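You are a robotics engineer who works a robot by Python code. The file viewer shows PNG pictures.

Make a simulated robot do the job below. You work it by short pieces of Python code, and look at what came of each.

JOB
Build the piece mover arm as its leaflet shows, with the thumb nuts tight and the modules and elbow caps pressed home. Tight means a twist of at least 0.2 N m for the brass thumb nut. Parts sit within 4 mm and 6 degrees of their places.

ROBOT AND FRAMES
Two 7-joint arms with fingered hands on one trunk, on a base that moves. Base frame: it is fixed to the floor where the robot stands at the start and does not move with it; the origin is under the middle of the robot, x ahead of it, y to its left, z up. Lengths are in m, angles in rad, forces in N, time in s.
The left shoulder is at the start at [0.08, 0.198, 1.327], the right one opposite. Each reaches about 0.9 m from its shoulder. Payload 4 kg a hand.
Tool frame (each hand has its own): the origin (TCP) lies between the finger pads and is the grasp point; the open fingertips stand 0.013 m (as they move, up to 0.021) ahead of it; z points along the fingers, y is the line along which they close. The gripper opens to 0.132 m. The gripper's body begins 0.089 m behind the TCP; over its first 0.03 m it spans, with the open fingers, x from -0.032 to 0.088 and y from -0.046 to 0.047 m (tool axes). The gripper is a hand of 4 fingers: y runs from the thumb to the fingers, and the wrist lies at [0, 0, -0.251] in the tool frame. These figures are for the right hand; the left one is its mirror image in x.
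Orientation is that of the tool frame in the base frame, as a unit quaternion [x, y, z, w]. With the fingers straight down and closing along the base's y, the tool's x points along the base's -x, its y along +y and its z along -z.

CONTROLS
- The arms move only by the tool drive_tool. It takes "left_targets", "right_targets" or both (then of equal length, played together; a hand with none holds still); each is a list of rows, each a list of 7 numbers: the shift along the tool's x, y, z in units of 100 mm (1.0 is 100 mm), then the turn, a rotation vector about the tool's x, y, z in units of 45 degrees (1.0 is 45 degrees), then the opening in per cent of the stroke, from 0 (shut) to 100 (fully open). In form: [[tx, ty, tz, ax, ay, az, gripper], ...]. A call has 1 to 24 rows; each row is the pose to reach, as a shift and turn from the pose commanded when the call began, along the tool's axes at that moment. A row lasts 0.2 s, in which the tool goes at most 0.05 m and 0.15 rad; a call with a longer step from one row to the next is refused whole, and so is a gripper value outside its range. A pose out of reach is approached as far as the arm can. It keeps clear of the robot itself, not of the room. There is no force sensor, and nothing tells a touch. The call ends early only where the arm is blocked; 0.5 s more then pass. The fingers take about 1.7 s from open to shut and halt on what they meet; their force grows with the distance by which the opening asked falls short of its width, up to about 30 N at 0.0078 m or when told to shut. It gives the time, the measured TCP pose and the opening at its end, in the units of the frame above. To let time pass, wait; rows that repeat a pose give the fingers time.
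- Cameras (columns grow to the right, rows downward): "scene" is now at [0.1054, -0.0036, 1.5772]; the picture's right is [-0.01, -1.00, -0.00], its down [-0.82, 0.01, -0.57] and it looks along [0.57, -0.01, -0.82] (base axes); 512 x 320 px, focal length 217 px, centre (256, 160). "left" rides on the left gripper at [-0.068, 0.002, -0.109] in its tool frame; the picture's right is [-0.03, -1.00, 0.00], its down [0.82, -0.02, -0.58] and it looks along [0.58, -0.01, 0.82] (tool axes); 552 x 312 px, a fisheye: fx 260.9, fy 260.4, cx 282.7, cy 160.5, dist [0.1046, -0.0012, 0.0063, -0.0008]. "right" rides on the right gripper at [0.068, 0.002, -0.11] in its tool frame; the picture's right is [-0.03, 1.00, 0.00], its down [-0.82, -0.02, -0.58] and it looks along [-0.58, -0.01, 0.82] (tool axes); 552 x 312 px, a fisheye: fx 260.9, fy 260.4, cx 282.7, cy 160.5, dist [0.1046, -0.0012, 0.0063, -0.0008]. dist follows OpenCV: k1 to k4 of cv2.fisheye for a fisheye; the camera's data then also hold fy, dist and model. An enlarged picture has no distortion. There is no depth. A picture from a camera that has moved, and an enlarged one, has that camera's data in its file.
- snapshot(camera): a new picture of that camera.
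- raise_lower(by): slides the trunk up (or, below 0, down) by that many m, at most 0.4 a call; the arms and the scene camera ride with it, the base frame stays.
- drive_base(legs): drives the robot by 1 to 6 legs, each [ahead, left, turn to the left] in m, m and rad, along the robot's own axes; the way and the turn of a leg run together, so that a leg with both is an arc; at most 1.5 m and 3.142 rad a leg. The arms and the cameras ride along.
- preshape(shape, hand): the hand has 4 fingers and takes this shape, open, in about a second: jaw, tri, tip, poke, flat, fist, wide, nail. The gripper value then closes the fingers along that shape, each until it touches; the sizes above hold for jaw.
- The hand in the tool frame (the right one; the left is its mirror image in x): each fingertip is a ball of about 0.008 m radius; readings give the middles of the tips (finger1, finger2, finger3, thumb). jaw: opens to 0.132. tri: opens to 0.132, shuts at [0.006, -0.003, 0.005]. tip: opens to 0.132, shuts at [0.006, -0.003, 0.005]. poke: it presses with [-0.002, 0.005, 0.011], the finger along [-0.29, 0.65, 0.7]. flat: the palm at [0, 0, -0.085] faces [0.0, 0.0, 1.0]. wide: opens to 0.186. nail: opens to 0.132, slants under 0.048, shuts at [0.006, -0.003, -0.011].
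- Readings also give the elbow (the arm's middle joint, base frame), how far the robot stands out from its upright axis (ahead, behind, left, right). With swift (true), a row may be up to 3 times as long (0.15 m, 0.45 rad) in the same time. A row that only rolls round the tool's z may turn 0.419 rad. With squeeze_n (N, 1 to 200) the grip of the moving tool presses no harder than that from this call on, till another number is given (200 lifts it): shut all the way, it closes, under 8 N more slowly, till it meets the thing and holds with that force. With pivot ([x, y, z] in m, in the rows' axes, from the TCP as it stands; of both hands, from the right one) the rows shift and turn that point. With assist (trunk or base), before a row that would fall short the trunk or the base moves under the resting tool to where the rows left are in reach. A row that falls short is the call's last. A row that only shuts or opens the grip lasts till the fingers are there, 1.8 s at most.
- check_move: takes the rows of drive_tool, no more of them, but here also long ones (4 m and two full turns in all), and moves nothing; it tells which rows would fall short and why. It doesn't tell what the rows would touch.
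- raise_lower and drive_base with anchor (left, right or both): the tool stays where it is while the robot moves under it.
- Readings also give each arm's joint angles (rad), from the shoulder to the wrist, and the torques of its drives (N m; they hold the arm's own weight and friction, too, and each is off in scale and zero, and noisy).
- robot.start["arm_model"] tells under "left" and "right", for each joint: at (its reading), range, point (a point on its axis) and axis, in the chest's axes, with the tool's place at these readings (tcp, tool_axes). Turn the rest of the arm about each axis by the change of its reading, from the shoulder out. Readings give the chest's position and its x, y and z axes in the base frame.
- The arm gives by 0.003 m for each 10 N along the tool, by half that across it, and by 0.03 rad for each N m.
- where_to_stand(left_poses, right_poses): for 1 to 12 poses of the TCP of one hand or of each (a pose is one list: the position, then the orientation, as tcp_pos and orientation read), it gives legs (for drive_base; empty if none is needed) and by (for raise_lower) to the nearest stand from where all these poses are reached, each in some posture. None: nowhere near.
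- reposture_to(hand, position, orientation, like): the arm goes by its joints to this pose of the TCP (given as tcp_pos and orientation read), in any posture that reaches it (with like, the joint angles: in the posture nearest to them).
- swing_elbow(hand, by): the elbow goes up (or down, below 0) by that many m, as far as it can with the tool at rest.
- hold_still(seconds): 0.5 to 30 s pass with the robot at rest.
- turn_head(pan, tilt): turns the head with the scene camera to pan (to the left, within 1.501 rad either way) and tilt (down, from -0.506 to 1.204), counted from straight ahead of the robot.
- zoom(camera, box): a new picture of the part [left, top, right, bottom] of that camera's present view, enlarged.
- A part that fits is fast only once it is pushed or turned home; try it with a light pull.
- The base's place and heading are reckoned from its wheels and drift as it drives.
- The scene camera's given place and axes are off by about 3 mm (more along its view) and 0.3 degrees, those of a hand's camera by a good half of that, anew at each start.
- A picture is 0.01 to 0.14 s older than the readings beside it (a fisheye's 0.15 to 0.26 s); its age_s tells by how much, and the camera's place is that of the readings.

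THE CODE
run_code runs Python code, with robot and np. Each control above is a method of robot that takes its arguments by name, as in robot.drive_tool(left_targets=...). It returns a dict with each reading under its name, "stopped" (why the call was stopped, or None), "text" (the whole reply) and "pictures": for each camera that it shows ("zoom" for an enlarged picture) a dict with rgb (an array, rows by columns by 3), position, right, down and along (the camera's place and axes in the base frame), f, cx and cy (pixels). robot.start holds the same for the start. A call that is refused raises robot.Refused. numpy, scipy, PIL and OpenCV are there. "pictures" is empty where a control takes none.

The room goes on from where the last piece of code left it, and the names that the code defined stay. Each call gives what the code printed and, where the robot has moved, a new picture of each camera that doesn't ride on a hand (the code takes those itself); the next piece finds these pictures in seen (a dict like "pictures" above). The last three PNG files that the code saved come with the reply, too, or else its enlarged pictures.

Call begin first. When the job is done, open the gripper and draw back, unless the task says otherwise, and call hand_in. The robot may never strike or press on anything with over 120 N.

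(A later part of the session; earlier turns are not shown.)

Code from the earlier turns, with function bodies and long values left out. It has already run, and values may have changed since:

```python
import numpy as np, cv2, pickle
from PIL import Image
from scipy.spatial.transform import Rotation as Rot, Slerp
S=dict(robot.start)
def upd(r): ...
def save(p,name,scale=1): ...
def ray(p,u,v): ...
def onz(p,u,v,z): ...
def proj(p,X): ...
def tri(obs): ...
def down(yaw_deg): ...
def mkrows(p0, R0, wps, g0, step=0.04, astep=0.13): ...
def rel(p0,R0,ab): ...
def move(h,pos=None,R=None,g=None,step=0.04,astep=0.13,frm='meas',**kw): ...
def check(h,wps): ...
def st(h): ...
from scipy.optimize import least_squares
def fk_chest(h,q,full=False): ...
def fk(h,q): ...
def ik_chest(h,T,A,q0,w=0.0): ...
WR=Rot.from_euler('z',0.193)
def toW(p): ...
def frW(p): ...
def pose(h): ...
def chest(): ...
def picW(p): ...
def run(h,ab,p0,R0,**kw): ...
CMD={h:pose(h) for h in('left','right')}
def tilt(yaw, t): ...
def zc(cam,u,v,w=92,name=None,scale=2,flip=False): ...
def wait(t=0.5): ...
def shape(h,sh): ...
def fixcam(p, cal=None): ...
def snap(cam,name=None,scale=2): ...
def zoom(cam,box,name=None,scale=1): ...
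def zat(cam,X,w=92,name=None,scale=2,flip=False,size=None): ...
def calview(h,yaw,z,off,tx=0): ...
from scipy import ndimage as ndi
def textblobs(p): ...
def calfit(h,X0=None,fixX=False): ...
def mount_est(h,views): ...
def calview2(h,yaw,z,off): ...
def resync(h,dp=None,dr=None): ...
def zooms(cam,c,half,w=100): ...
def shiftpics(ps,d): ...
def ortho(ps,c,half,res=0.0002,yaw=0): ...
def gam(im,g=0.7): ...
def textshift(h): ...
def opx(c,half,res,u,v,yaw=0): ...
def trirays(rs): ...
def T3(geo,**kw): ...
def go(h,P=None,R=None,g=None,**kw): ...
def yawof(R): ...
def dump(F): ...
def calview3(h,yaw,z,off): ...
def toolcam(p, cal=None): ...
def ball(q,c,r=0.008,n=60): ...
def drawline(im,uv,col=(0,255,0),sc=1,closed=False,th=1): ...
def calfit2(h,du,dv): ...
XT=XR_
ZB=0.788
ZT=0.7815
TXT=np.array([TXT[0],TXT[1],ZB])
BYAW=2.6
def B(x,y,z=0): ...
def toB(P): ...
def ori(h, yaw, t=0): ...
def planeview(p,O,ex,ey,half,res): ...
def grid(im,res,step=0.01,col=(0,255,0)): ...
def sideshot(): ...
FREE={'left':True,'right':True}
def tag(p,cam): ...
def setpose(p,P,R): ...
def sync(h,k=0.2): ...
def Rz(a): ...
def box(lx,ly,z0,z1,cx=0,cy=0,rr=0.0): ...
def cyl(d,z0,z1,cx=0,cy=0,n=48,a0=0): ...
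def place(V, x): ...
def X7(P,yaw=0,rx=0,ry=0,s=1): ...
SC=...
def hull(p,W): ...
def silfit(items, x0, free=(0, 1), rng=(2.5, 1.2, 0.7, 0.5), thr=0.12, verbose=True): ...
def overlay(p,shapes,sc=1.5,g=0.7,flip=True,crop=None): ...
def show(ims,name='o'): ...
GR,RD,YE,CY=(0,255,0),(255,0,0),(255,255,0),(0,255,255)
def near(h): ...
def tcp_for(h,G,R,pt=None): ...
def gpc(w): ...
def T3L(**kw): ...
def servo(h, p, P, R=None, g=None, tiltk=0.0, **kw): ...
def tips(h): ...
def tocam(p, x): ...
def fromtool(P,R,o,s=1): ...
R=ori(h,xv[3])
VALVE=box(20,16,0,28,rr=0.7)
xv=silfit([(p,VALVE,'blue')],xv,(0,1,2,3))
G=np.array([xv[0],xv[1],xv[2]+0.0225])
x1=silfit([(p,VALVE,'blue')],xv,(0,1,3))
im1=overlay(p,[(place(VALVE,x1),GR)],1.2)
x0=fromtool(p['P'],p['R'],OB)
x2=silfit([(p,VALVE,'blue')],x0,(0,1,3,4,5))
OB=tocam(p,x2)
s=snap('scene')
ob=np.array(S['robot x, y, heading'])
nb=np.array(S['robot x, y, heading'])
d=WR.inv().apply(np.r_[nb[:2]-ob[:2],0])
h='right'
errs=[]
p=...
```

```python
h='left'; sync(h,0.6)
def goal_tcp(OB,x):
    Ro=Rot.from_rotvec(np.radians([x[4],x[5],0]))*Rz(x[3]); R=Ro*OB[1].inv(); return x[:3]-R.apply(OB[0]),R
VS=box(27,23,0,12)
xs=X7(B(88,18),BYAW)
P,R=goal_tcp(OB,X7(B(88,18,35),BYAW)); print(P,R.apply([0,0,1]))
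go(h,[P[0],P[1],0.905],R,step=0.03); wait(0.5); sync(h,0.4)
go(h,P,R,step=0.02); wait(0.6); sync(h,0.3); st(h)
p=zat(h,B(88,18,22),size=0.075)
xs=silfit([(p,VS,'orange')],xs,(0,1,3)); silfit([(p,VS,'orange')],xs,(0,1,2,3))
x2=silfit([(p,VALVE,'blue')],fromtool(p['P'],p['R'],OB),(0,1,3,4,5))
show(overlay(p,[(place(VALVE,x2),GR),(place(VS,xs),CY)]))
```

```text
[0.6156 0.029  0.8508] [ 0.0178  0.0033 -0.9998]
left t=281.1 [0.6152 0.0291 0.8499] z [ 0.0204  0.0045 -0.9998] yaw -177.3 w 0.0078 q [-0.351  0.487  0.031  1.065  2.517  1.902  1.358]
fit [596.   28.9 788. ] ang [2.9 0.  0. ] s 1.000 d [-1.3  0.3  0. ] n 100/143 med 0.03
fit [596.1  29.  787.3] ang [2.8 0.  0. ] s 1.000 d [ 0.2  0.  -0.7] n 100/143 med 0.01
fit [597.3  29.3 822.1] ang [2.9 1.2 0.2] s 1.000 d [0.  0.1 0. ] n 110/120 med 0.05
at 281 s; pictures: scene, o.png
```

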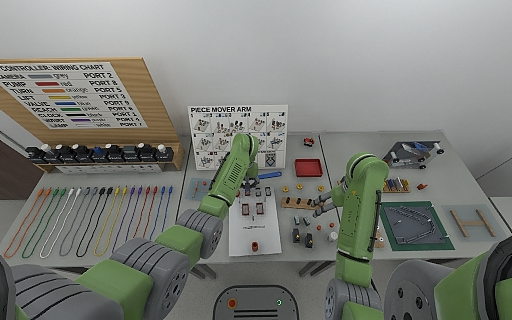

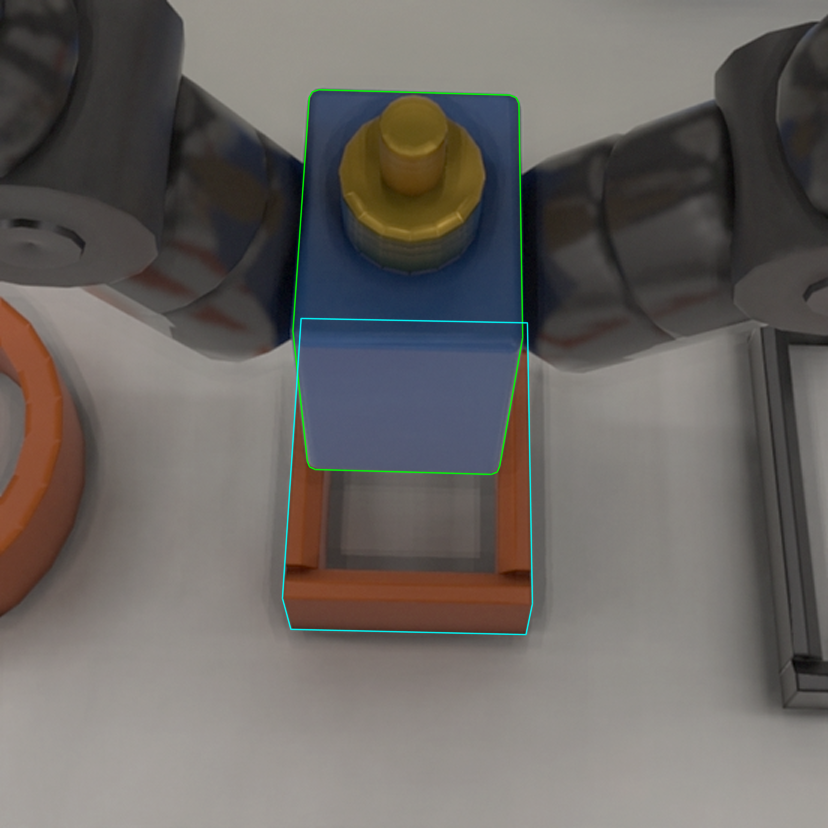

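```python
def nudge(h,d,dyaw=0,about=None,drot=None,**kw):
    P,R=CMD[h]; M=Rz(dyaw) if drot is None else Rot.from_rotvec(np.radians([drot[0],drot[1],0]))*Rz(dyaw)
    a=P if about is None else np.array(about)
    return go(h,a+M.apply(P-a)+np.array(d),M*R,**kw)
def tq(h): return np.array(S[h+'_joint torques'])
d=xs[:3]+[0,0,0.0145]-x2[:3]
nudge(h,d,xs[3]-x2[3],about=x2[:3],drot=-0.5*x2[4:6],step=0.008); wait(0.6); st(h)
p=zat(h,B(88,18,15),size=0.065)
xs=silfit([(p,VS,'orange')],xs,(0,1,3))
x2=silfit([(p,VALVE,'blue')],fromtool(p['P'],p['R'],OB),(0,1,3,4,5))
print('err',(xs-x2)[:3]*1000,tq(h))
show(overlay(p,[(place(VALVE,x2),GR),(place(VS,xs),CY)]))
```

```text
left t=282.7 [0.6145 0.0282 0.8301] z [ 0.0179 -0.0013 -0.9998] yaw -177.4 w 0.0078 q [-0.349  0.511 -0.005  1.011  2.571  1.808  1.401]
fit [596.   28.8 788. ] ang [2.7 0.  0. ] s 1.000 d [-0.  -0.1  0. ] n 84/142 med 0.02
fit [593.7  28.2 802.8] ang [3.2 1.5 7.6] s 1.000 d [-2.6  0.5  0. ] n 107/125 med 0.05
err [  2.2544   0.6105 -14.8367] [ 0.35 15.21  9.3   6.86 -0.15  0.08  0.1 ]
at 283 s; pictures: scene, o.png
```

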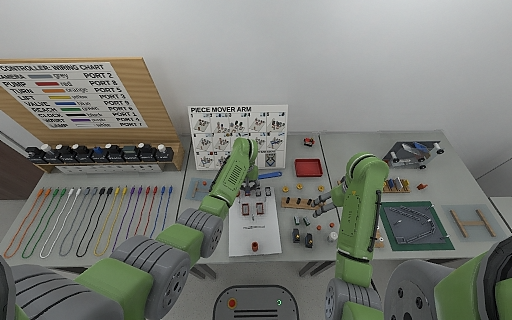

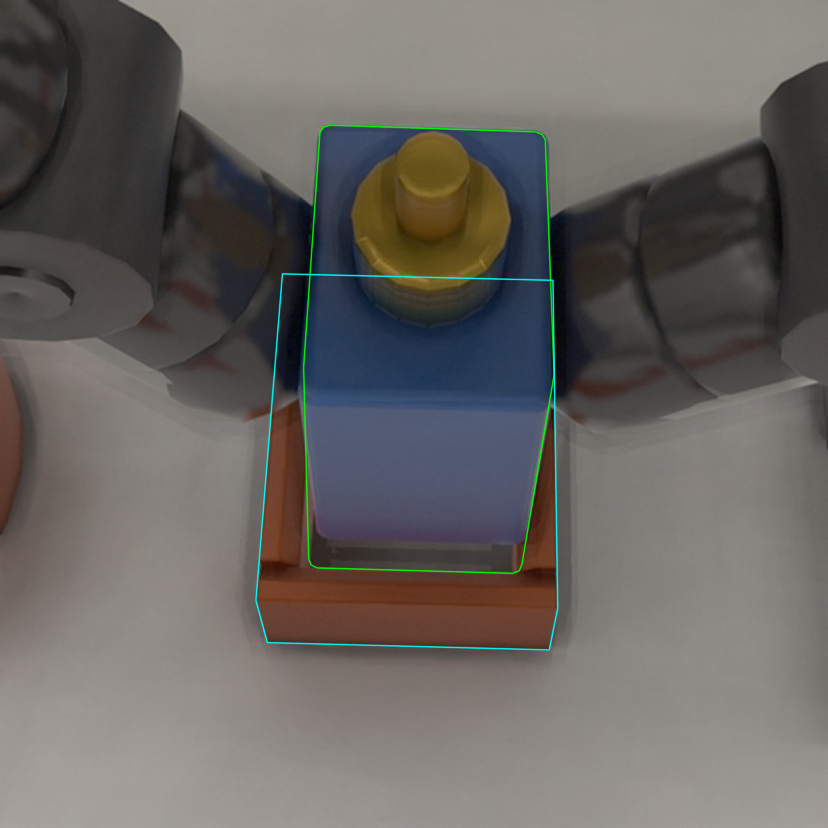

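```python
SC.update(orange=lambda I:np.clip((I[...,0]-I[...,2])/(I.sum(-1)+20)*3,0.1,0.9),blue=lambda I:np.clip((I[...,2]-I[...,0])/(I.sum(-1)+20)*3,0.0,0.6),
        green=lambda I:np.clip((I[...,1]-I[...,0])/(I.sum(-1)+20)*5,0.05,0.9),gold=lambda I:np.clip((I[...,0]+I[...,1]-2*I[...,2])/(I.sum(-1)+20)*1.5,0.1,0.9))
x2=silfit([(p,VALVE,'blue')],fromtool(p['P'],p['R'],OB),(0,1,3,4,5),rng=(0.8,0.5,0.4))
print('err',(xs-x2)[:3]*1000)
show(overlay(p,[(place(VALVE,x2),GR),(place(VS,xs),CY),(place(box(21,17,11.9,12),xs),YE)]))
```

```text
fit [596.5  28.  802.8] ang [ 2.8  1.1 -0.1] s 1.000 d [0.2 0.2 0. ] n 99/120 med 0.05
err [ -0.5366   0.8281 -14.8367]
at 283 s; pictures: o.png
```

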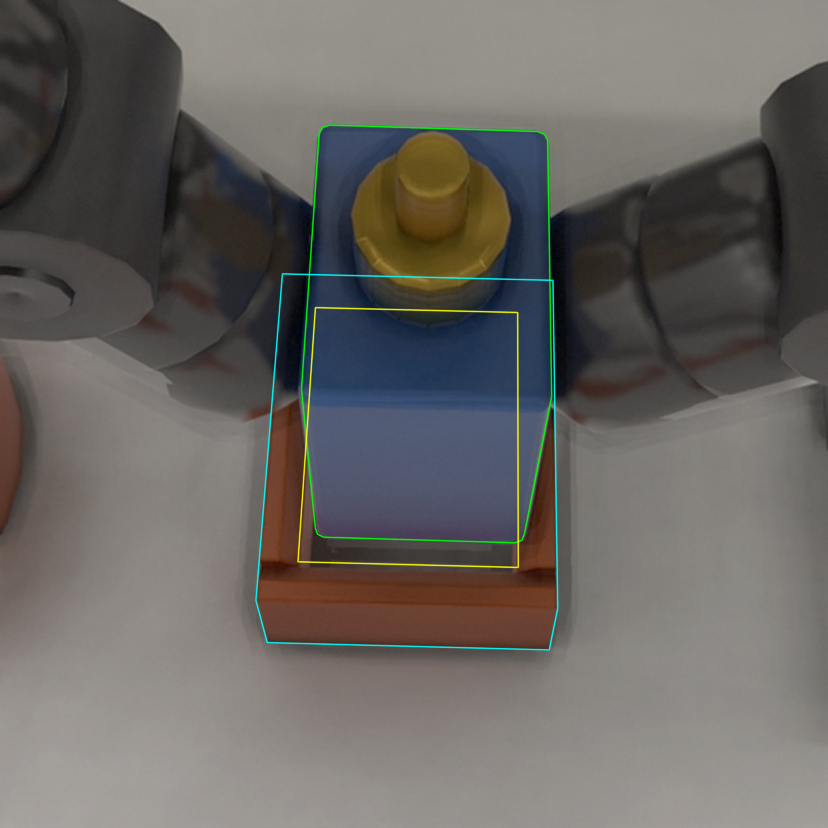

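```python
def jac(h):
    q=np.array(S[h+'_joint angles']); T,A=fk_chest(h,q); J=np.zeros((6,7))
    for i in range(7):
        d=q.copy(); d[i]+=1e-4; t,a=fk_chest(h,d); J[:3,i]=(t-T)/1e-4; J[3:,i]=Rot.from_matrix(a@A.T).as_rotvec()/1e-4
    return J
def force(h,t0):
    J=jac(h); w=np.array([1,0.7,1,1.5,4,4,0.01]); return np.linalg.lstsq(J[:3].T*w[:,None],(tq(h)-t0)*w,rcond=None)[0]
def lag(h): return (pose(h)[0]-CMD[h][0])*1000
t0=tq(h)
nudge(h,[-0.0005,0.0008,-0.001]); wait(0.5)
FREE[h]=False
for dz in(-0.004,-0.004,-0.004,-0.003):
    nudge(h,[0,0,dz],step=0.002); wait(0.5)
    p=zat(h,B(88,18,15),size=0.065); xs_=silfit([(p,VS,'orange')],xs,(0,1,2),verbose=False); x2=silfit([(p,VALVE,'blue')],fromtool(p['P'],p['R'],OB),(0,1,2,4,5),rng=(0.8,0.5,0.4),verbose=False)
    print('rel',((x2-xs_)[:3]*1000).round(1),x2[3:6].round(1),'lag',lag(h).round(1),'F',force(h,t0).round(1),'inhand',(tocam(p,x2)[0]*1000).round(1))
show(overlay(p,[(place(VALVE,x2),GR),(place(VS,xs_),CY)]))
```

```text
rel [ 0.6 -0.3  9.8] [ 2.4  0.6 -2. ] lag [-0.  -1.3  0.4] F [ 0.3 -0.1 -1. ] inhand [-17.7  -0.5  27.8]
rel [1.7 0.4 6.9] [ 2.5  0.8 -6.1] lag [ 1.   1.2 -0.2] F [ 0.2  0.  -1.5] inhand [-16.4  -0.5  27. ]
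rel [1.8 0.2 2.5] [ 2.4  1.7 -5. ] lag [-0.3  0.3 -0.7] F [ 0.1 -0.2 -0.3] inhand [-16.6  -0.6  27.5]
rel [ 2.  -0.2  0.9] [ 2.3  2.2 -4.2] lag [ 0.1 -0.7  1.4] F [ 0.3 -2.6 -5.1] inhand [-16.7  -0.7  27.6]
at 289 s; pictures: scene, o.png
```

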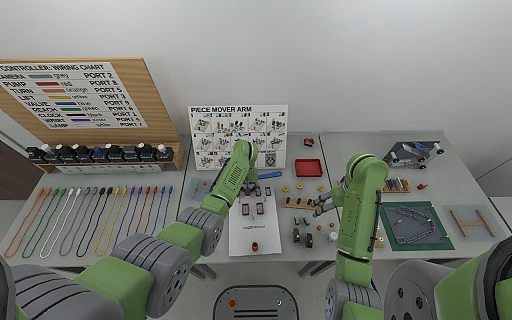

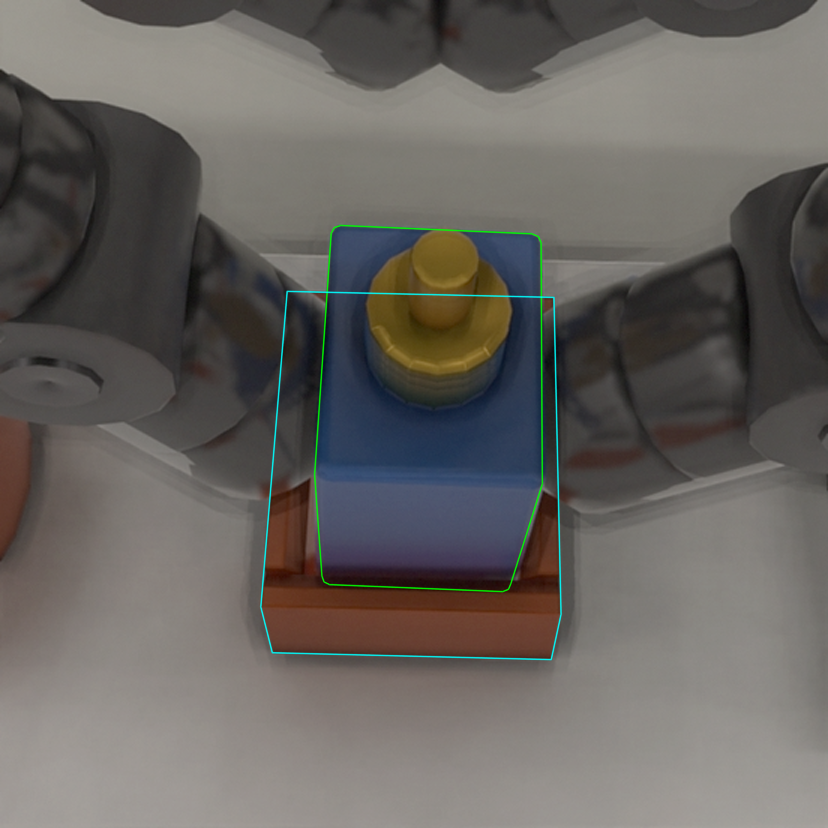

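```python
VTOP=box(20,16,14,28,rr=0.7)
def vrel():
    p=zat(h,B(88,18,15),size=0.065); xs_=silfit([(p,VS,'orange')],xs,(0,1,2),verbose=False)
    x0=xs_.copy(); x0[2]+=0.0005
    x2=silfit([(p,VTOP,'blue')],x0,(0,1,2),rng=(1.2,0.5,0.4),verbose=False)
    print('rel',((x2-xs_)[:3]*1000).round(1),'lag',lag(h).round(1),'F',force(h,t0).round(1),'inhand',(tocam(p,x2)[0]*1000).round(1),tips(h)[0]); return p,x2,xs_
vrel()
for dz in(-0.002,-0.002,-0.002):
    nudge(h,[0,0,dz],step=0.002); wait(0.5); p,x2,xs_=vrel()
show(overlay(p,[(place(VTOP,x2),GR),(place(VS,xs_),CY)]))
```

```text
rel [-3.2 -1.9  7.1] lag [ 0.1 -0.7  1.4] F [ 0.3 -2.6 -5.1] inhand [-21.9   0.7  21.3] [-18.0, 13.3, 5.8]
rel [-1.2 -1.1  2.1] lag [ 1.6 -0.5  2.4] F [ 2.5 -2.9 -8.7] inhand [-20.3   0.1  25.5] [-18.0, 13.3, 5.8]
rel [-1.  -1.   1.7] lag [ 1.7 -0.5  4. ] F [  2.5  -3.  -11.1] inhand [-20.1  -0.   25.5] [-17.6, 13.9, 4.7]
rel [-1.1 -0.7  2. ] lag [ 1.1 -0.4  6. ] F [  3.3  -3.8 -14. ] inhand [-20.3  -0.4  24.9] [-17.5, 12.2, 5.1]
at 292 s; pictures: scene, o.png
```

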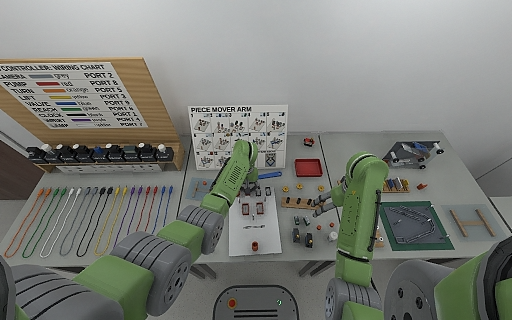

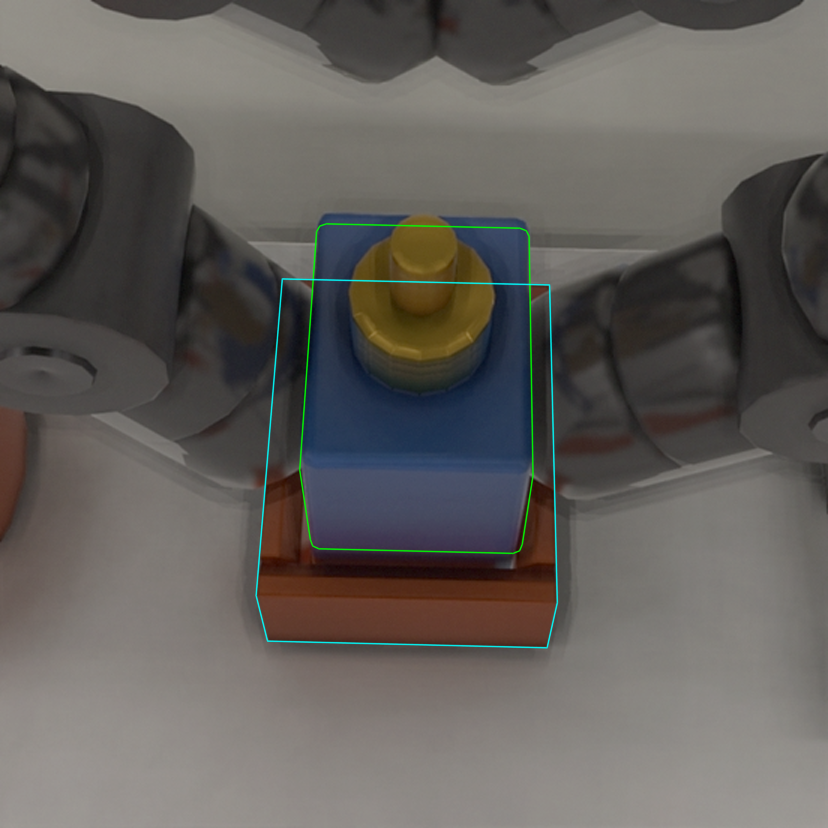

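```python
def silfit(items,x0,free=(0,1),rng=(2.5,1.2,0.7,0.5),thr=0.12,verbose=True,keep=None):
    x=np.array(x0,float); sc=np.array([1e-3,1e-3,1e-3,1,1,1,0.01]); free=list(free)
    SI=[cv2.GaussianBlur(SC[it[2]](np.asarray(it[0]['rgb']).astype(np.float32)).astype(np.float32),(0,0),1.0)*(it[3] if len(it)>3 else 1) for it in items]
    for rg in rng:
        obs=[]; tot=0
        for ii,(it,sI) in enumerate(zip(items,SI)):
            p,V=it[0],it[1]; W=place(V,x); uv,idx=hull(p,W); cen=uv[idx].mean(0); mmpx=np.linalg.norm(W.mean(0)-p['position'])/p['f']*1000; H_,W_=sI.shape
            kp=it[4] if len(it)>4 else keep
            for i,j in zip(idx,np.roll(idx,-1)):
                L=np.linalg.norm(uv[j]-uv[i])
                if L<1e-3: continue
                tn=(uv[j]-uv[i])/L; n=np.array([tn[1],-tn[0]]); n*=np.sign(n@(uv[i]-cen)); m=max(1,int(round(L*mmpx/0.8)))
                for t in (np.arange(m)+0.5)/m:
                    vl=V[i]*(1-t)+V[j]*t
                    if kp is not None and not kp(vl*1000): continue
                    c=uv[i]*(1-t)+uv[j]*t; tot+=1; k=int(rg/mmpx)+4; s=np.arange(-k,k+1); pts=c+s[:,None]*n-0.5
                    if pts.min()<0 or pts[:,0].max()>W_-1 or pts[:,1].max()>H_-1: continue
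                    pr=ndi.map_coordinates(sI,[pts[:,1],pts[:,0]],order=1); g=np.zeros_like(pr); g[2:-2]=pr[:-4]-pr[4:]
                    a=np.argmax(g*np.exp(-0.5*(s*mmpx/(1.5*rg))**2))
                    if g[a]<thr or a<3 or a>len(s)-4 or g[a]<max(g[a-1],g[a+1])-0.02: continue
                    den=g[a-1]-2*g[a]+g[a+1]; off=s[a]+(np.clip(0.5*(g[a-1]-g[a+1])/den,-1,1) if den<0 else 0)
                    obs.append((ii,vl,c+off*n,n,mmpx))
        if len(obs)<6: print('few edges',len(obs)); break
        G=[(it[0],[o for o in obs if o[0]==ii]) for ii,it in enumerate(items)]; G=[(p,np.array([o[1] for o in g]),np.array([o[2] for o in g]),np.array([o[3] for o in g]),g[0][4]) for p,g in G if g]
        def f(d):
            y=x.copy(); y[free]+=d*sc[free]
            return np.r_[np.concatenate([((np.atleast_2d(proj(p,place(Vs,y)))-c)*n).sum(1)*mm for p,Vs,c,n,mm in G]),d*0.02]
        s_=least_squares(f,np.zeros(len(free)),loss='cauchy',f_scale=max(0.15,rg/4)); x[free]+=s_.x*sc[free]; res=s_.fun[:-len(free)]
    if verbose and len(obs)>=6: print('fit',(x[:3]*1000).round(1),'ang',x[3:6].round(1),'s %.3f'%x[6],'d',((x-x0)[:3]*1000).round(1),'n %d/%d'%(np.sum(abs(res)<0.3),tot),'med %.2f'%np.median(abs(res)))
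    return x
def vrel():
    p=zat(h,B(88,18,15),size=0.065); xs_=silfit([(p,VS,'orange')],xs,(0,1,2),verbose=False)
    x0=xs_.copy(); x0[2]+=0.001
    x2=silfit([(p,VALVE,'blue')],x0,(1,2),rng=(1.5,0.7,0.4),verbose=False,keep=lambda v:v[2]>20)
    print('rel',((x2-xs_)[:3]*1000).round(1),'lag',lag(h).round(1),'F',force(h,t0).round(1),'inhand',(tocam(p,x2)[0]*1000).round(1)); return p,x2,xs_
vrel()
for dz in(0.004,0.003,0.002,0.002):
    nudge(h,[0,0,dz],step=0.002); wait(0.5); p,x2,xs_=vrel()
show(overlay(p,[(place(VALVE,x2),GR),(place(VS,xs_),CY)]))
```

```text
rel [ 0.  -0.6  1.6] lag [ 1.1 -0.4  6. ] F [  3.3  -3.8 -14. ] inhand [-19.2  -0.4  25.3]
rel [ 0.  -0.6  1.8] lag [ 1.  -0.5  2.7] F [ 2.1 -0.3 -5.6] inhand [-19.4  -0.2  25.6]
rel [ 0.  -1.1  1.3] lag [ 1.2 -0.5 -0.2] F [-1.2 -1.8 -2.8] inhand [-18.6  -0.   26.9]
rel [ 0.  -1.2  0.2] lag [-0.3 -0.7 -1.2] F [-1.3 -1.8 -0.8] inhand [-17.7  -0.1  29. ]
rel [ 0.  -0.8  3.1] lag [ 0.2  0.  -0.5] F [-0.7 -0.   0.1] inhand [-17.9  -0.   28.7]
at 296 s; pictures: scene, o.png
```

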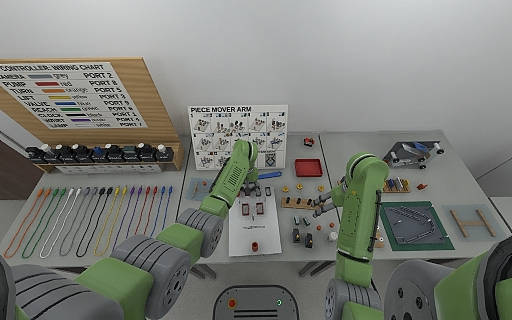

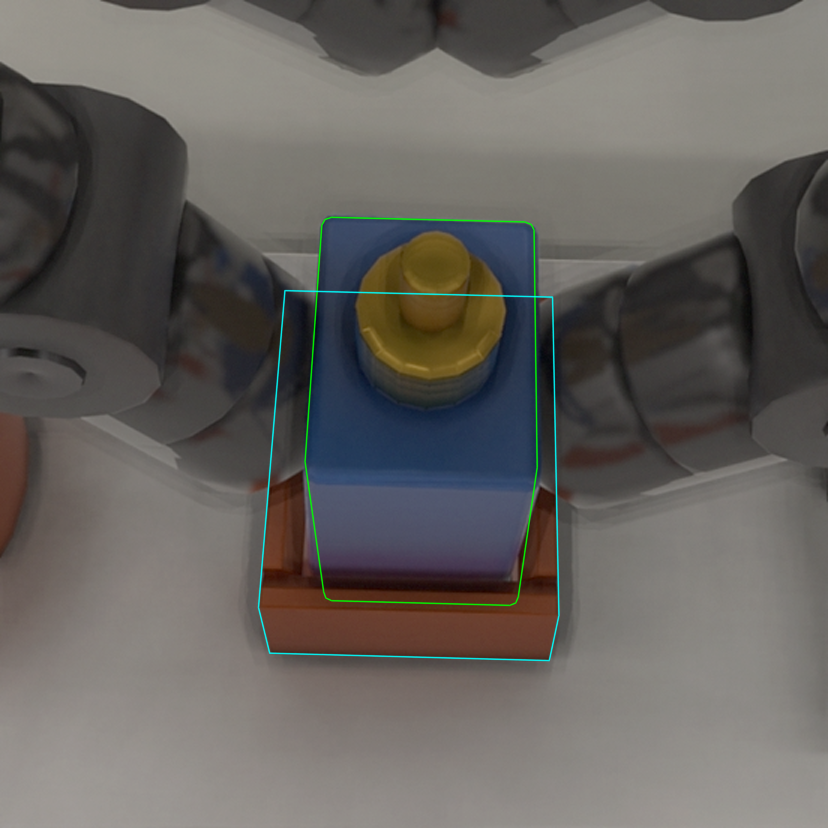

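```python
nudge(h,[0,0.0005,-0.004],step=0.002); wait(0.3); go(h,g=0,squeeze_n=30); wait(0.3); vrel(); print(tips(h))
for dz in(-0.004,-0.004,-0.004,-0.003):
    nudge(h,[0,0,dz],step=0.002); wait(0.5); p,x2,xs_=vrel()
im1=overlay(p,[(place(VALVE,x2),GR),(place(VS,xs_),CY)],1.2); print(tips(h))
for dz in(0.008,0.004,0.003,0.002,0.002):
    nudge(h,[0,0,dz],step=0.002); wait(0.5); p,x2,xs_=vrel()
show([im1,overlay(p,[(place(VALVE,x2),GR),(place(VS,xs_),CY)],1.2)])
```

```text
Traceback (most recent call last):
  File "code46", line 2, in <module>
    nudge(h,[0,0.0005,-0.004],step=0.002); wait(0.3); go(h,g=0,squeeze_n=30); wait(0.3); vrel(); print(tips(h))
                                           ~~~~^^^^^
  File "code18", line 2, in wait
    def wait(t=0.5): return upd(robot.hold_still(seconds=t))
                                ~~~~~~~~~~~~~~~~^^^^^^^^^^^
Refused: 0.3 is not a number from 0.5 to 30
at 297 s; pictures: scene
```

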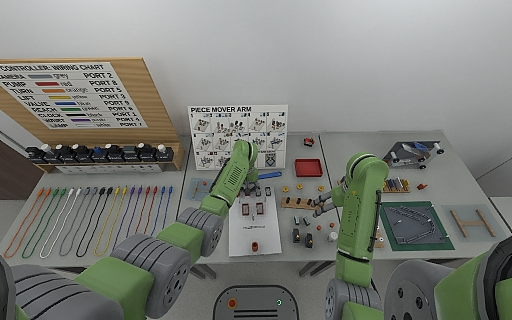

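```python
go(h,g=0,squeeze_n=30); wait(); vrel(); print(tips(h))
for dz in(-0.004,-0.004,-0.004,-0.003):
    nudge(h,[0,0,dz],step=0.002); wait(0.5); p,x2,xs_=vrel()
im1=overlay(p,[(place(VALVE,x2),GR),(place(VS,xs_),CY)],1.2); print(tips(h))
for dz in(0.008,0.004,0.003,0.002,0.002):
    nudge(h,[0,0,dz],step=0.002); wait(0.5); p,x2,xs_=vrel()
show([im1,overlay(p,[(place(VALVE,x2),GR),(place(VS,xs_),CY)],1.2)])
```

```text
rel [ 0.  -0.8  0.8] lag [ 1.3 -0.2  0.6] F [-0.3 -0.1 -1. ] inhand [-18.4   0.5  27.3]
[[-17.8, 13.6, 4.9], [17.9, 5.0, 3.1], [18.4, -3.8, 2.8], [-17.5, -12.3, 4.5]]
rel [ 0.  -0.9  1.6] lag [2.  0.1 3.9] F [ 2.9 -2.4 -9.2] inhand [-19.1   0.1  25.5]
rel [ 0.  -0.8  1.6] lag [ 2.2 -0.2  7.4] F [  4.   -3.7 -16.3] inhand [-19.2  -0.2  25. ]
rel [ 0.  -0.6  1.6] lag [ 0.3 -1.9  9.9] F [  6.6  -3.9 -24.5] inhand [-19.3  -0.6  24.4]
rel [ 0.  -0.5  1.6] lag [ 0.5 -2.2 12.6] F [  8.7  -4.7 -29.3] inhand [-19.3  -0.9  24. ]
[[-18.0, 11.5, 4.3], [17.9, 5.0, 3.1], [18.4, -3.8, 2.8], [-18.8, -13.0, 4.2]]
rel [ 0.  -0.6  1.5] lag [ 0.3 -1.9  5.3] F [  3.3  -0.9 -11.8] inhand [-19.3  -0.4  24.7]
rel [ 0.  -0.7  1.3] lag [ 1.1 -1.4  1.6] F [-1.2 -1.6 -4.4] inhand [-18.9  -0.4  25.7]
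rel [ 0.  -0.6  0.7] lag [ 0.5 -1.4 -1. ] F [ 0.  -1.4 -0.9] inhand [-18.4  -0.4  26.8]
rel [ 0.  -0.7  3.2] lag [ 0.1 -0.7  1.1] F [ 0.2 -1.1 -1. ] inhand [-18.4  -0.4  26.8]
rel [ 0.  -0.3  5.1] lag [ 0.5 -1.7 -0.6] F [ 0.1 -0.1 -0.5] inhand [-18.5  -0.4  26.6]
at 309 s; pictures: scene, o.png
```

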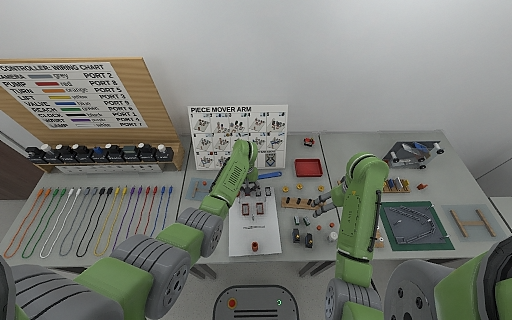

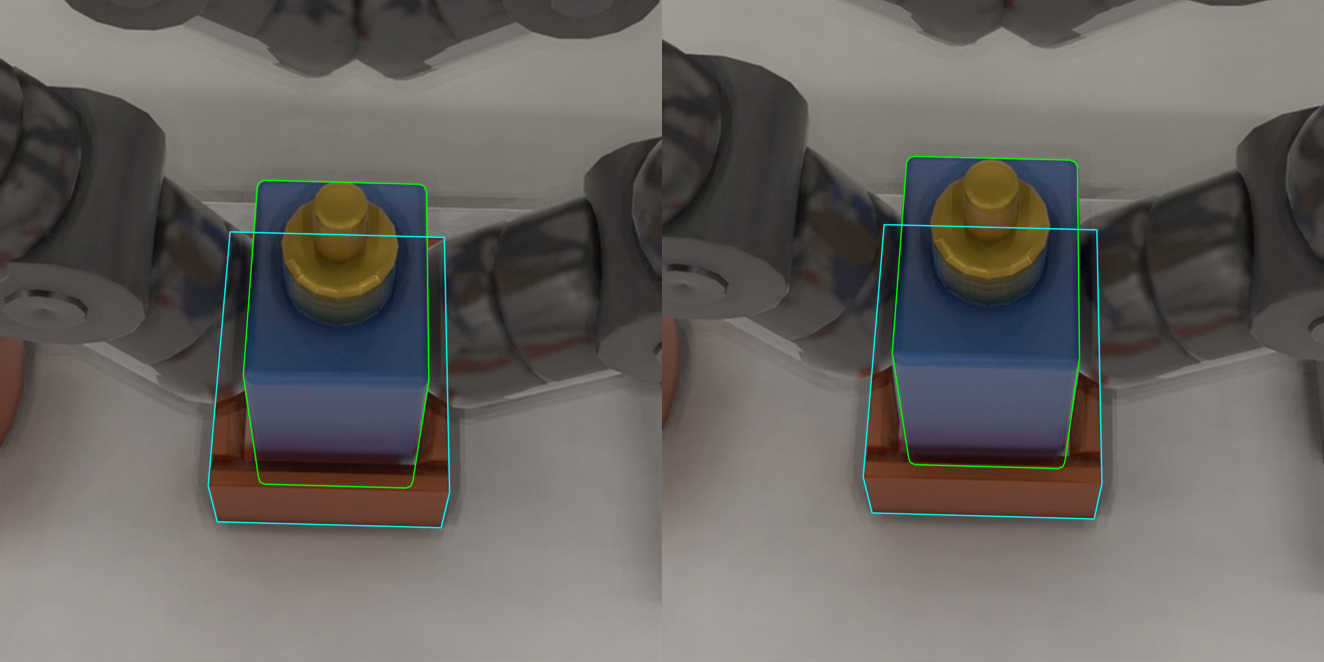

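```python
nudge(h,[0,0,-0.005],step=0.002); wait(); vrel()
go(h,g=gpc(0.024)); wait(); print(tips(h))
nudge(h,[0,0,0.03],step=0.01); wait(); FREE[h]=True; sync(h)
p,x2,xs_=vrel()
show(overlay(p,[(place(VALVE,x2),GR),(place(VS,xs_),CY)],1.2))
go(h,[0.60,0.04,0.92]); go(h,[0.46,0.27,0.93],ori(h,0)); sync(h)
```

```text
rel [ 0.  -0.3  0.6] lag [ 1.4 -0.3  1. ] F [-0.4  0.1 -1. ] inhand [-18.4  -0.3  26.7]
[[-18.4, 19.8, 4.6], [18.5, 19.4, 4.6], [18.5, -20.6, 5.3], [-18.2, -20.0, 6.3]]
rel [ 0.  -0.   0.5] lag [-0.5 -2.  -0.6] F [ 0.5 -0.2 -0.7] inhand [-18.4  -1.4  57. ]
at 316 s; pictures: scene, o.png
```

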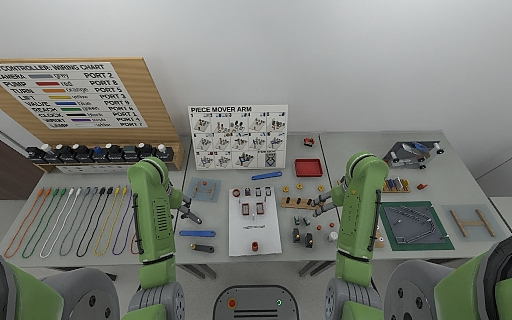

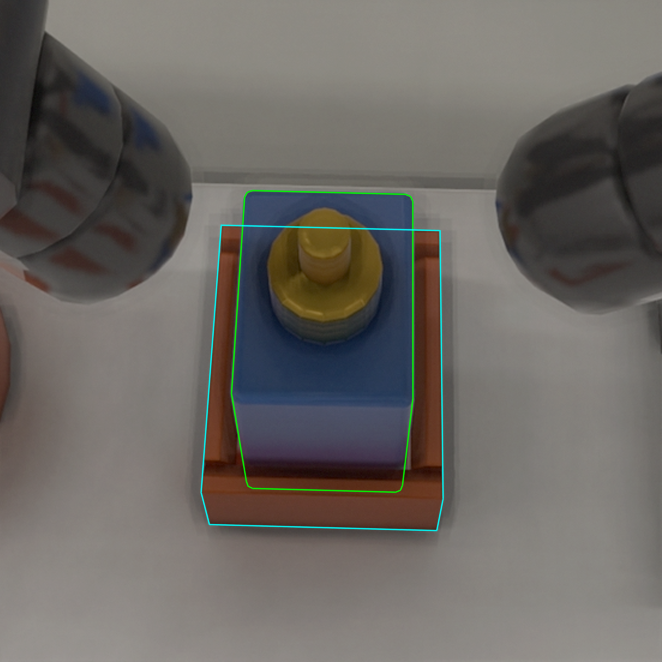

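```python
h='right'; FREE[h]=True
xp=X7([0.3954,-0.2965,ZT-0.001])
R=ori(h,0)
go(h,[0.3954,-0.2965,ZT+0.085],R,g=gpc(0.036),squeeze_n=200,step=0.03); wait(0.8); sync(h,0.4); st(h)
p=zat(h,xp[:3]+[0,0,0.028],size=0.075)
PW=cyl(27,28,48); PG=cyl(24,0,28)
show(overlay(p,[(place(PW,xp),GR),(place(PG,xp),CY),(place(cyl(27,47.9,48),xp),GR)]))
```

```text
right t=318.5 [ 0.3963 -0.2973  0.8651] z [-0.0018  0.0022 -1.    ] yaw -0.2 w 0.0344 q [ 0.384 -0.358  0.316  1.836  2.334  2.251  0.379]
at 319 s; pictures: scene, o.png
```

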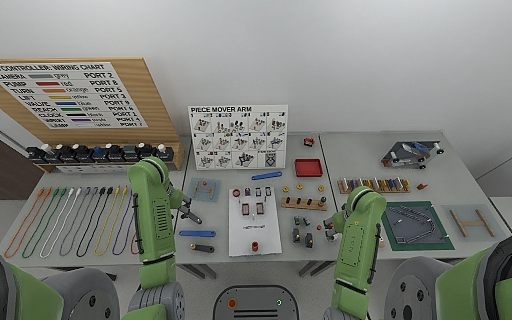

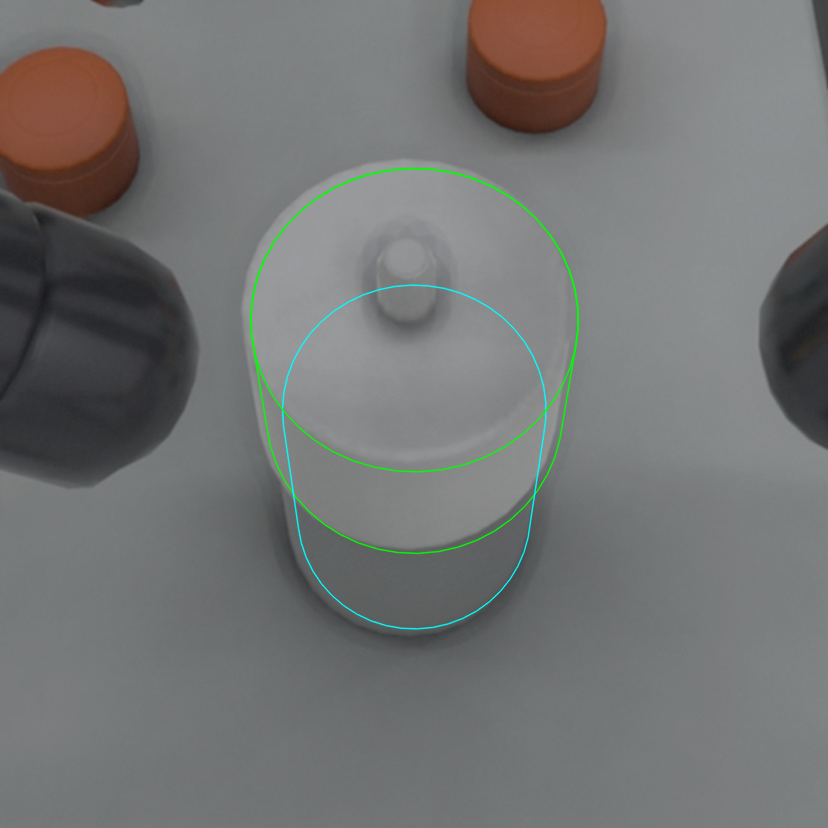

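```python
PW=cyl(27,28,50); PG=cyl(25,0,28)
xp=silfit([(p,PW,'bright')],xp,(0,1,2),thr=0.03,rng=(1.5,0.8,0.5))
im1=overlay(p,[(place(PW,xp),GR),(place(PG,xp),CY)],1.2)
C4=np.array([0,0,0.005])
servo(h,p,tcp_for(h,xp[:3]+[0,0,0.040],R,C4),R,g=gpc(0.028),step=0.012); wait(0.6); st(h)
p=zat(h,xp[:3]+[0,0,0.028],size=0.07)
xp=silfit([(p,PW,'bright')],xp,(0,1),thr=0.03,rng=(1.5,0.8,0.5)); print('err',(tcp_for(h,xp[:3]+[0,0,0.04],R,C4)-p['P'])*1000,tips(h))
show([im1,overlay(p,[(place(PW,xp),GR),(place(PG,xp),CY)],1.2)])
```

```text
fit [ 396.4 -295.8  778.5] ang [0. 0. 0.] s 1.000 d [ 1.   0.7 -2. ] n 108/118 med 0.10
right t=320.3 [ 0.3971 -0.2962  0.8233] z [-0.0018  0.0022 -1.    ] yaw -0.2 w 0.0274 q [ 0.379 -0.318  0.223  1.763  2.452  2.054  0.501]
fit [ 396.5 -296.9  778.5] ang [0. 0. 0.] s 1.000 d [ 0.1 -1.   0. ] n 77/124 med 0.11
err [ 0.0666 -0.5917  0.0798] [[18.5, 21.2, 4.2], [-17.3, 21.5, 5.3], [-19.1, -20.0, 5.7], [18.9, -22.4, 4.1]]
at 320 s; pictures: scene, o.png
```

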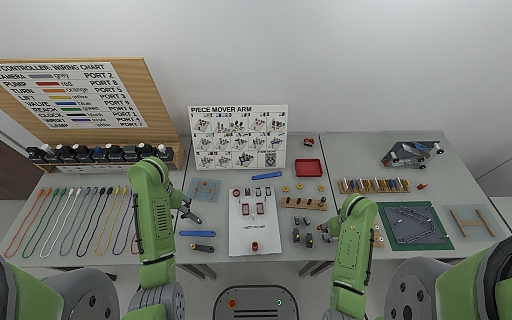

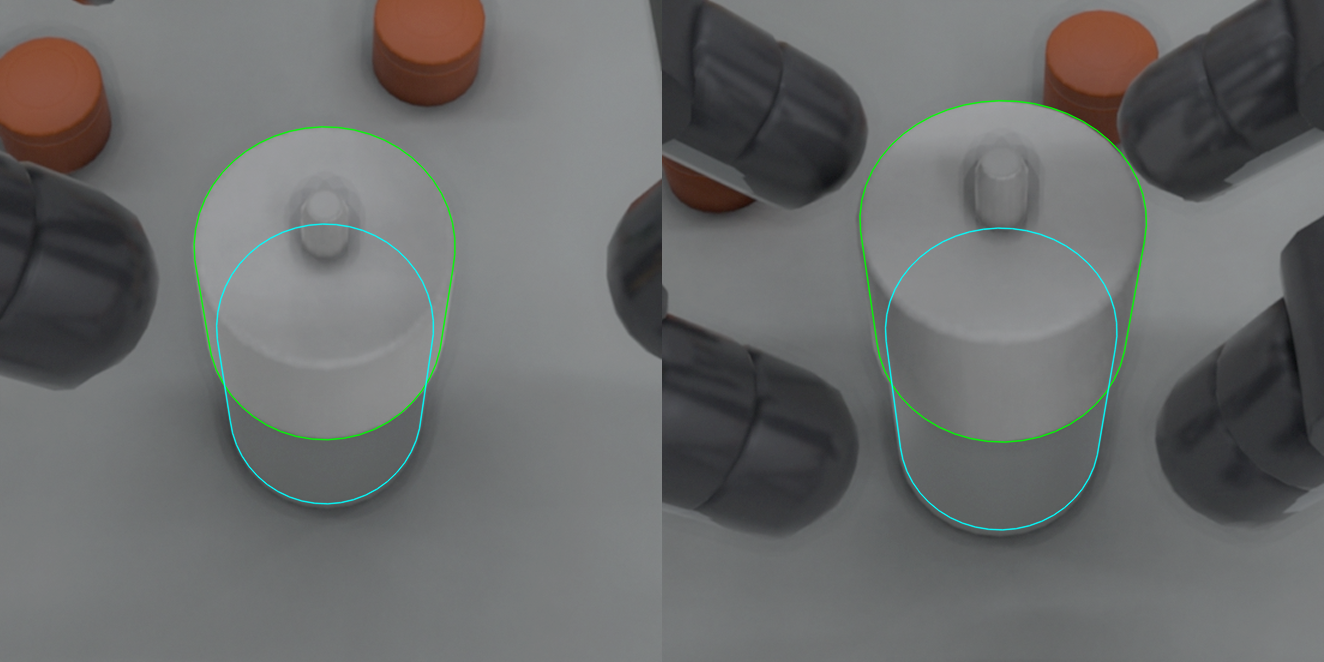

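```python
nudge(h,[0,-0.0005,0]); go(h,g=0,squeeze_n=20); wait(); print(S[h+'_grip_width'],tips(h))
p=zat(h,xp[:3]+[0,0,0.028],size=0.07); x1=silfit([(p,PW,'bright')],xp,(0,1),thr=0.03,rng=(1.2,0.8,0.5)); OB=tocam(p,x1); print(OB[0]*1000)
im1=overlay(p,[(place(PW,x1),GR),(place(PG,x1),CY)],1.2)
nudge(h,[0,0,0.025],step=0.008); wait(1.0); print(S[h+'_grip_width'],tips(h))
x0=fromtool(*CMD[h],OB); p=zat(h,x0[:3]+[0,0,0.028],size=0.07); x2=fromtool(p['P'],p['R'],OB)
show([im1,overlay(p,[(place(PW,x2),GR),(place(PG,x2),CY)],1.2)])
```

```text
0.0002 [[18.2, 6.3, 3.7], [-18.1, 5.4, 4.2], [-17.9, -5.0, 4.1], [19.0, -3.6, 3.6]]
fit [ 399.1 -296.6  778.5] ang [0. 0. 0.] s 1.000 d [2.6 0.3 0. ] n 32/125 med 0.24
[-2.6558 -0.1682 45.1155]
0.0002 [[18.2, 6.3, 3.7], [-18.1, 5.4, 4.2], [-17.9, -5.0, 4.1], [19.0, -3.6, 3.6]]
at 325 s; pictures: scene, o.png
```

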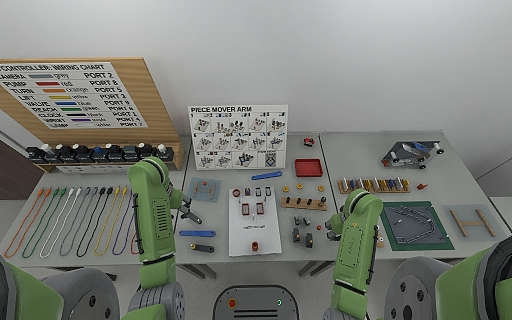

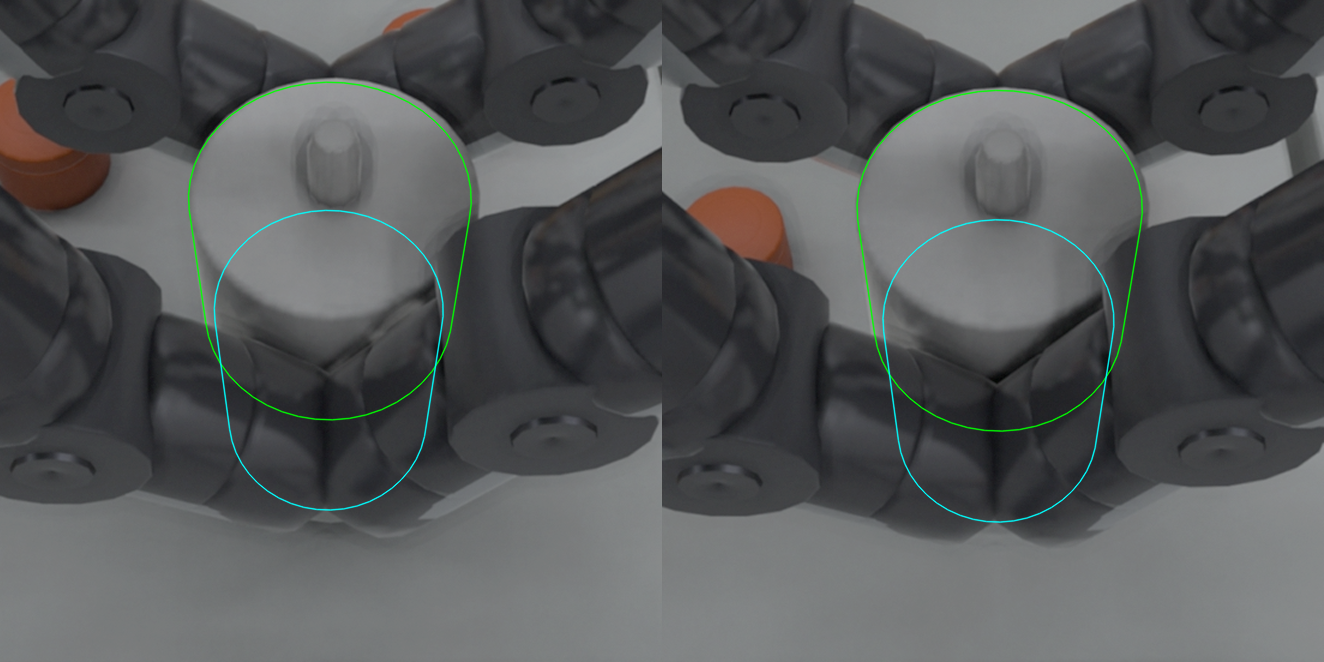

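```python
PT=cyl(27,49,50)
x2=silfit([(p,PT,'bright')],x2,(0,1,2),thr=0.03,rng=(1.2,0.8,0.5)); OB=tocam(p,x2); print(OB[0]*1000)
nudge(h,[0,0,0.07],step=0.02)
R=ori(h,BYAW); Pr=B(88,68)
go(h,[Pr[0],Pr[1],0.915],R,step=0.03); wait(); sync(h,0.4); st(h)
go(h,[Pr[0],Pr[1],ZB+0.045+0.03],R,step=0.02); wait(); sync(h,0.3); st(h)
Pl=[0.55,0.235,0.885]; Rl=ori('left',-72,35)
print(check('left',[(Pl,Rl)]))
p=zat(h,B(88,68,15),size=0.09)
RING=cyl(32.5,0,14.5); xr=silfit([(p,RING,'orange')],X7(Pr),(0,1))
show(overlay(p,[(place(RING,xr),CY)],1.2))
```

```text
fit [ 399.3 -297.3  804.5] ang [-0.   0.1  0.1] s 1.000 d [-0.  -0.3  0.6] n 82/98 med 0.10
[-2.6094 -0.4374 44.5334]
right t=330.4 [0.5972 0.0805 0.9176] z [-0.0018  0.0021 -1.    ] yaw 2.7 w 0.0002 q [-0.543  0.581  0.07   1.07   2.41   2.128  1.332]
right t=332.4 [0.5952 0.0782 0.8638] z [-0.0018  0.0021 -1.    ] yaw 2.7 w 0.0002 q [-0.539  0.628 -0.028  0.955  2.541  1.883  1.461]
left hand would fall short: row 1 (row 1: joint 5 at its end (1 is at the shoulder); short by 0.022 m and 0.279 rad; another posture of the arm reaches the last pose; with assist the robot looks for a place from which the rows are in reach)
left fingertips at the last pose, as now bent (base frame): [[0.657, 0.255, 0.872], [0.671, 0.229, 0.893], [0.707, 0.249, 0.893], [0.693, 0.274, 0.872]]
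fit [593.7  79.1 788. ] ang [0. 0. 0.] s 1.000 d [-1.3  0.4  0. ] n 78/158 med 0.04
at 332 s; pictures: scene, o.png
```

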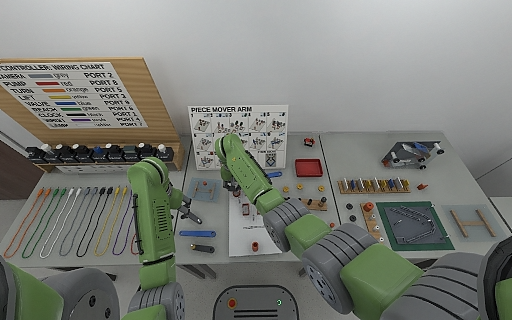

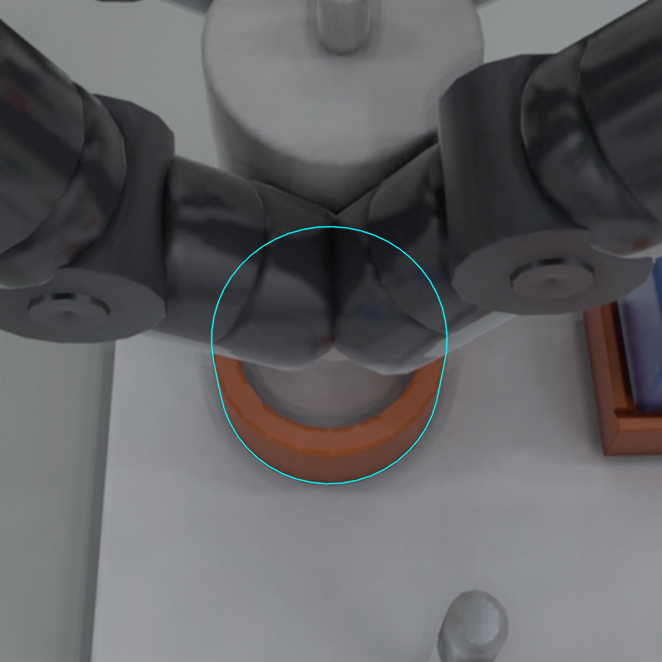

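```python
def ikW(h,P,R,q0=None):
    c,C=chest(); q0=np.array(S[h+'_joint angles']) if q0 is None else q0
    return ik_chest(h,C.T@(np.array(P)-c),C.T@R.as_matrix(),q0,w=0.002)
for yw,t,Pl in [(-90,15,[0.595,0.22,0.88]),(-75,20,[0.56,0.22,0.88]),(-60,25,[0.52,0.21,0.87]),(-60,35,[0.52,0.21,0.87]),(-45,40,[0.48,0.2,0.87])]:
    q,e=ikW('left',Pl,ori('left',yw,t)); print(yw,t,q.round(2),round(e,4),check('left',[(Pl,ori('left',yw,t))])[:110].split('\n')[0])
st('left')
```

```text
-90 15 [ 0.18  0.22  0.32  1.15  2.65  2.15 -0.89] 0.0 every row is in reach
-75 20 [ 0.25  0.03  0.36  1.34  2.76  2.13 -0.66] 0.0 every row is in reach
-60 25 [ 0.29  0.11 -0.21  1.88  2.86  2.05 -0.39] 0.0169 every row is in reach
-60 35 [ 0.34  0.14 -0.21  1.85  2.86  2.17 -0.5 ] 0.1686 left hand would fall short: row 1 (row 1: joint 5 at its end (1 is at the shoulder); short by 0.031 m and 0.36
-45 40 [ 0.29 -0.06 -0.21  2.1   2.86  2.02 -0.12] 0.2862 left hand would fall short: row 1 (row 1: joint 5 at its end (1 is at the shoulder); short by 0.038 m and 0.40
left t=332.4 [0.4607 0.272  0.9282] z [ 0.0002  0.002  -1.    ] yaw -179.8 w 0.0228 q [ 0.218 -0.297  0.557  1.703  2.103  2.566  0.319]
at 332 s; pictures: scene
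```

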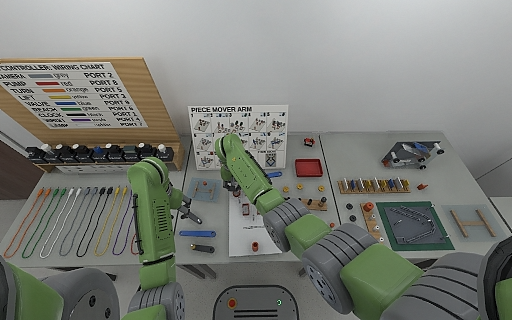

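```python
go('left',[0.52,0.26,0.92],ori('left',-90,15),g=100,squeeze_n=200,step=0.03)
go('left',[0.595,0.22,0.88],step=0.02); wait(0.8); sync('left'); st('left'); st('right')
pl=zat('left',B(88,68,32),size=0.09)
xrl=silfit([(pl,RING,'orange')],X7(Pr+[-0.0015,0,0]),(0,2),rng=(3,1.5,0.7,0.5))
p=zat(h,B(88,68,15),size=0.09); xr=silfit([(p,RING,'orange')],xr,(0,1)); x2=fromtool(p['P'],p['R'],OB); print('right cam: pump-ring',(x2-xr)[:3]*1000)
xl=x2.copy(); xl[:3]+=xrl[:3]-xr[:3]
show(overlay(pl,[(place(RING,xrl),CY),(place(PG,xl),GR),(place(PW,xl),GR)]))
```

```text
left t=338.4 [0.5948 0.2187 0.8793] z [-0.0008 -0.2576 -0.9662] yaw 90.1 w 0.1317 q [ 0.18   0.178  0.405  1.103  2.658  2.142 -0.885]
right t=338.4 [0.5954 0.0783 0.8637] z [-0.0018  0.0021 -1.    ] yaw 2.7 w 0.0002 q [-0.541  0.625 -0.026  0.96   2.539  1.887  1.459]
fit [593.   78.6 786.5] ang [0. 0. 0.] s 1.000 d [-0.5  0.  -1.5] n 135/140 med 0.06
fit [593.4  79.1 788. ] ang [0. 0. 0.] s 1.000 d [-0.2 -0.   0. ] n 79/158 med 0.04
right cam: pump-ring [ 4.6884 -0.9379 30.6785]
at 338 s; pictures: scene, o.png
```

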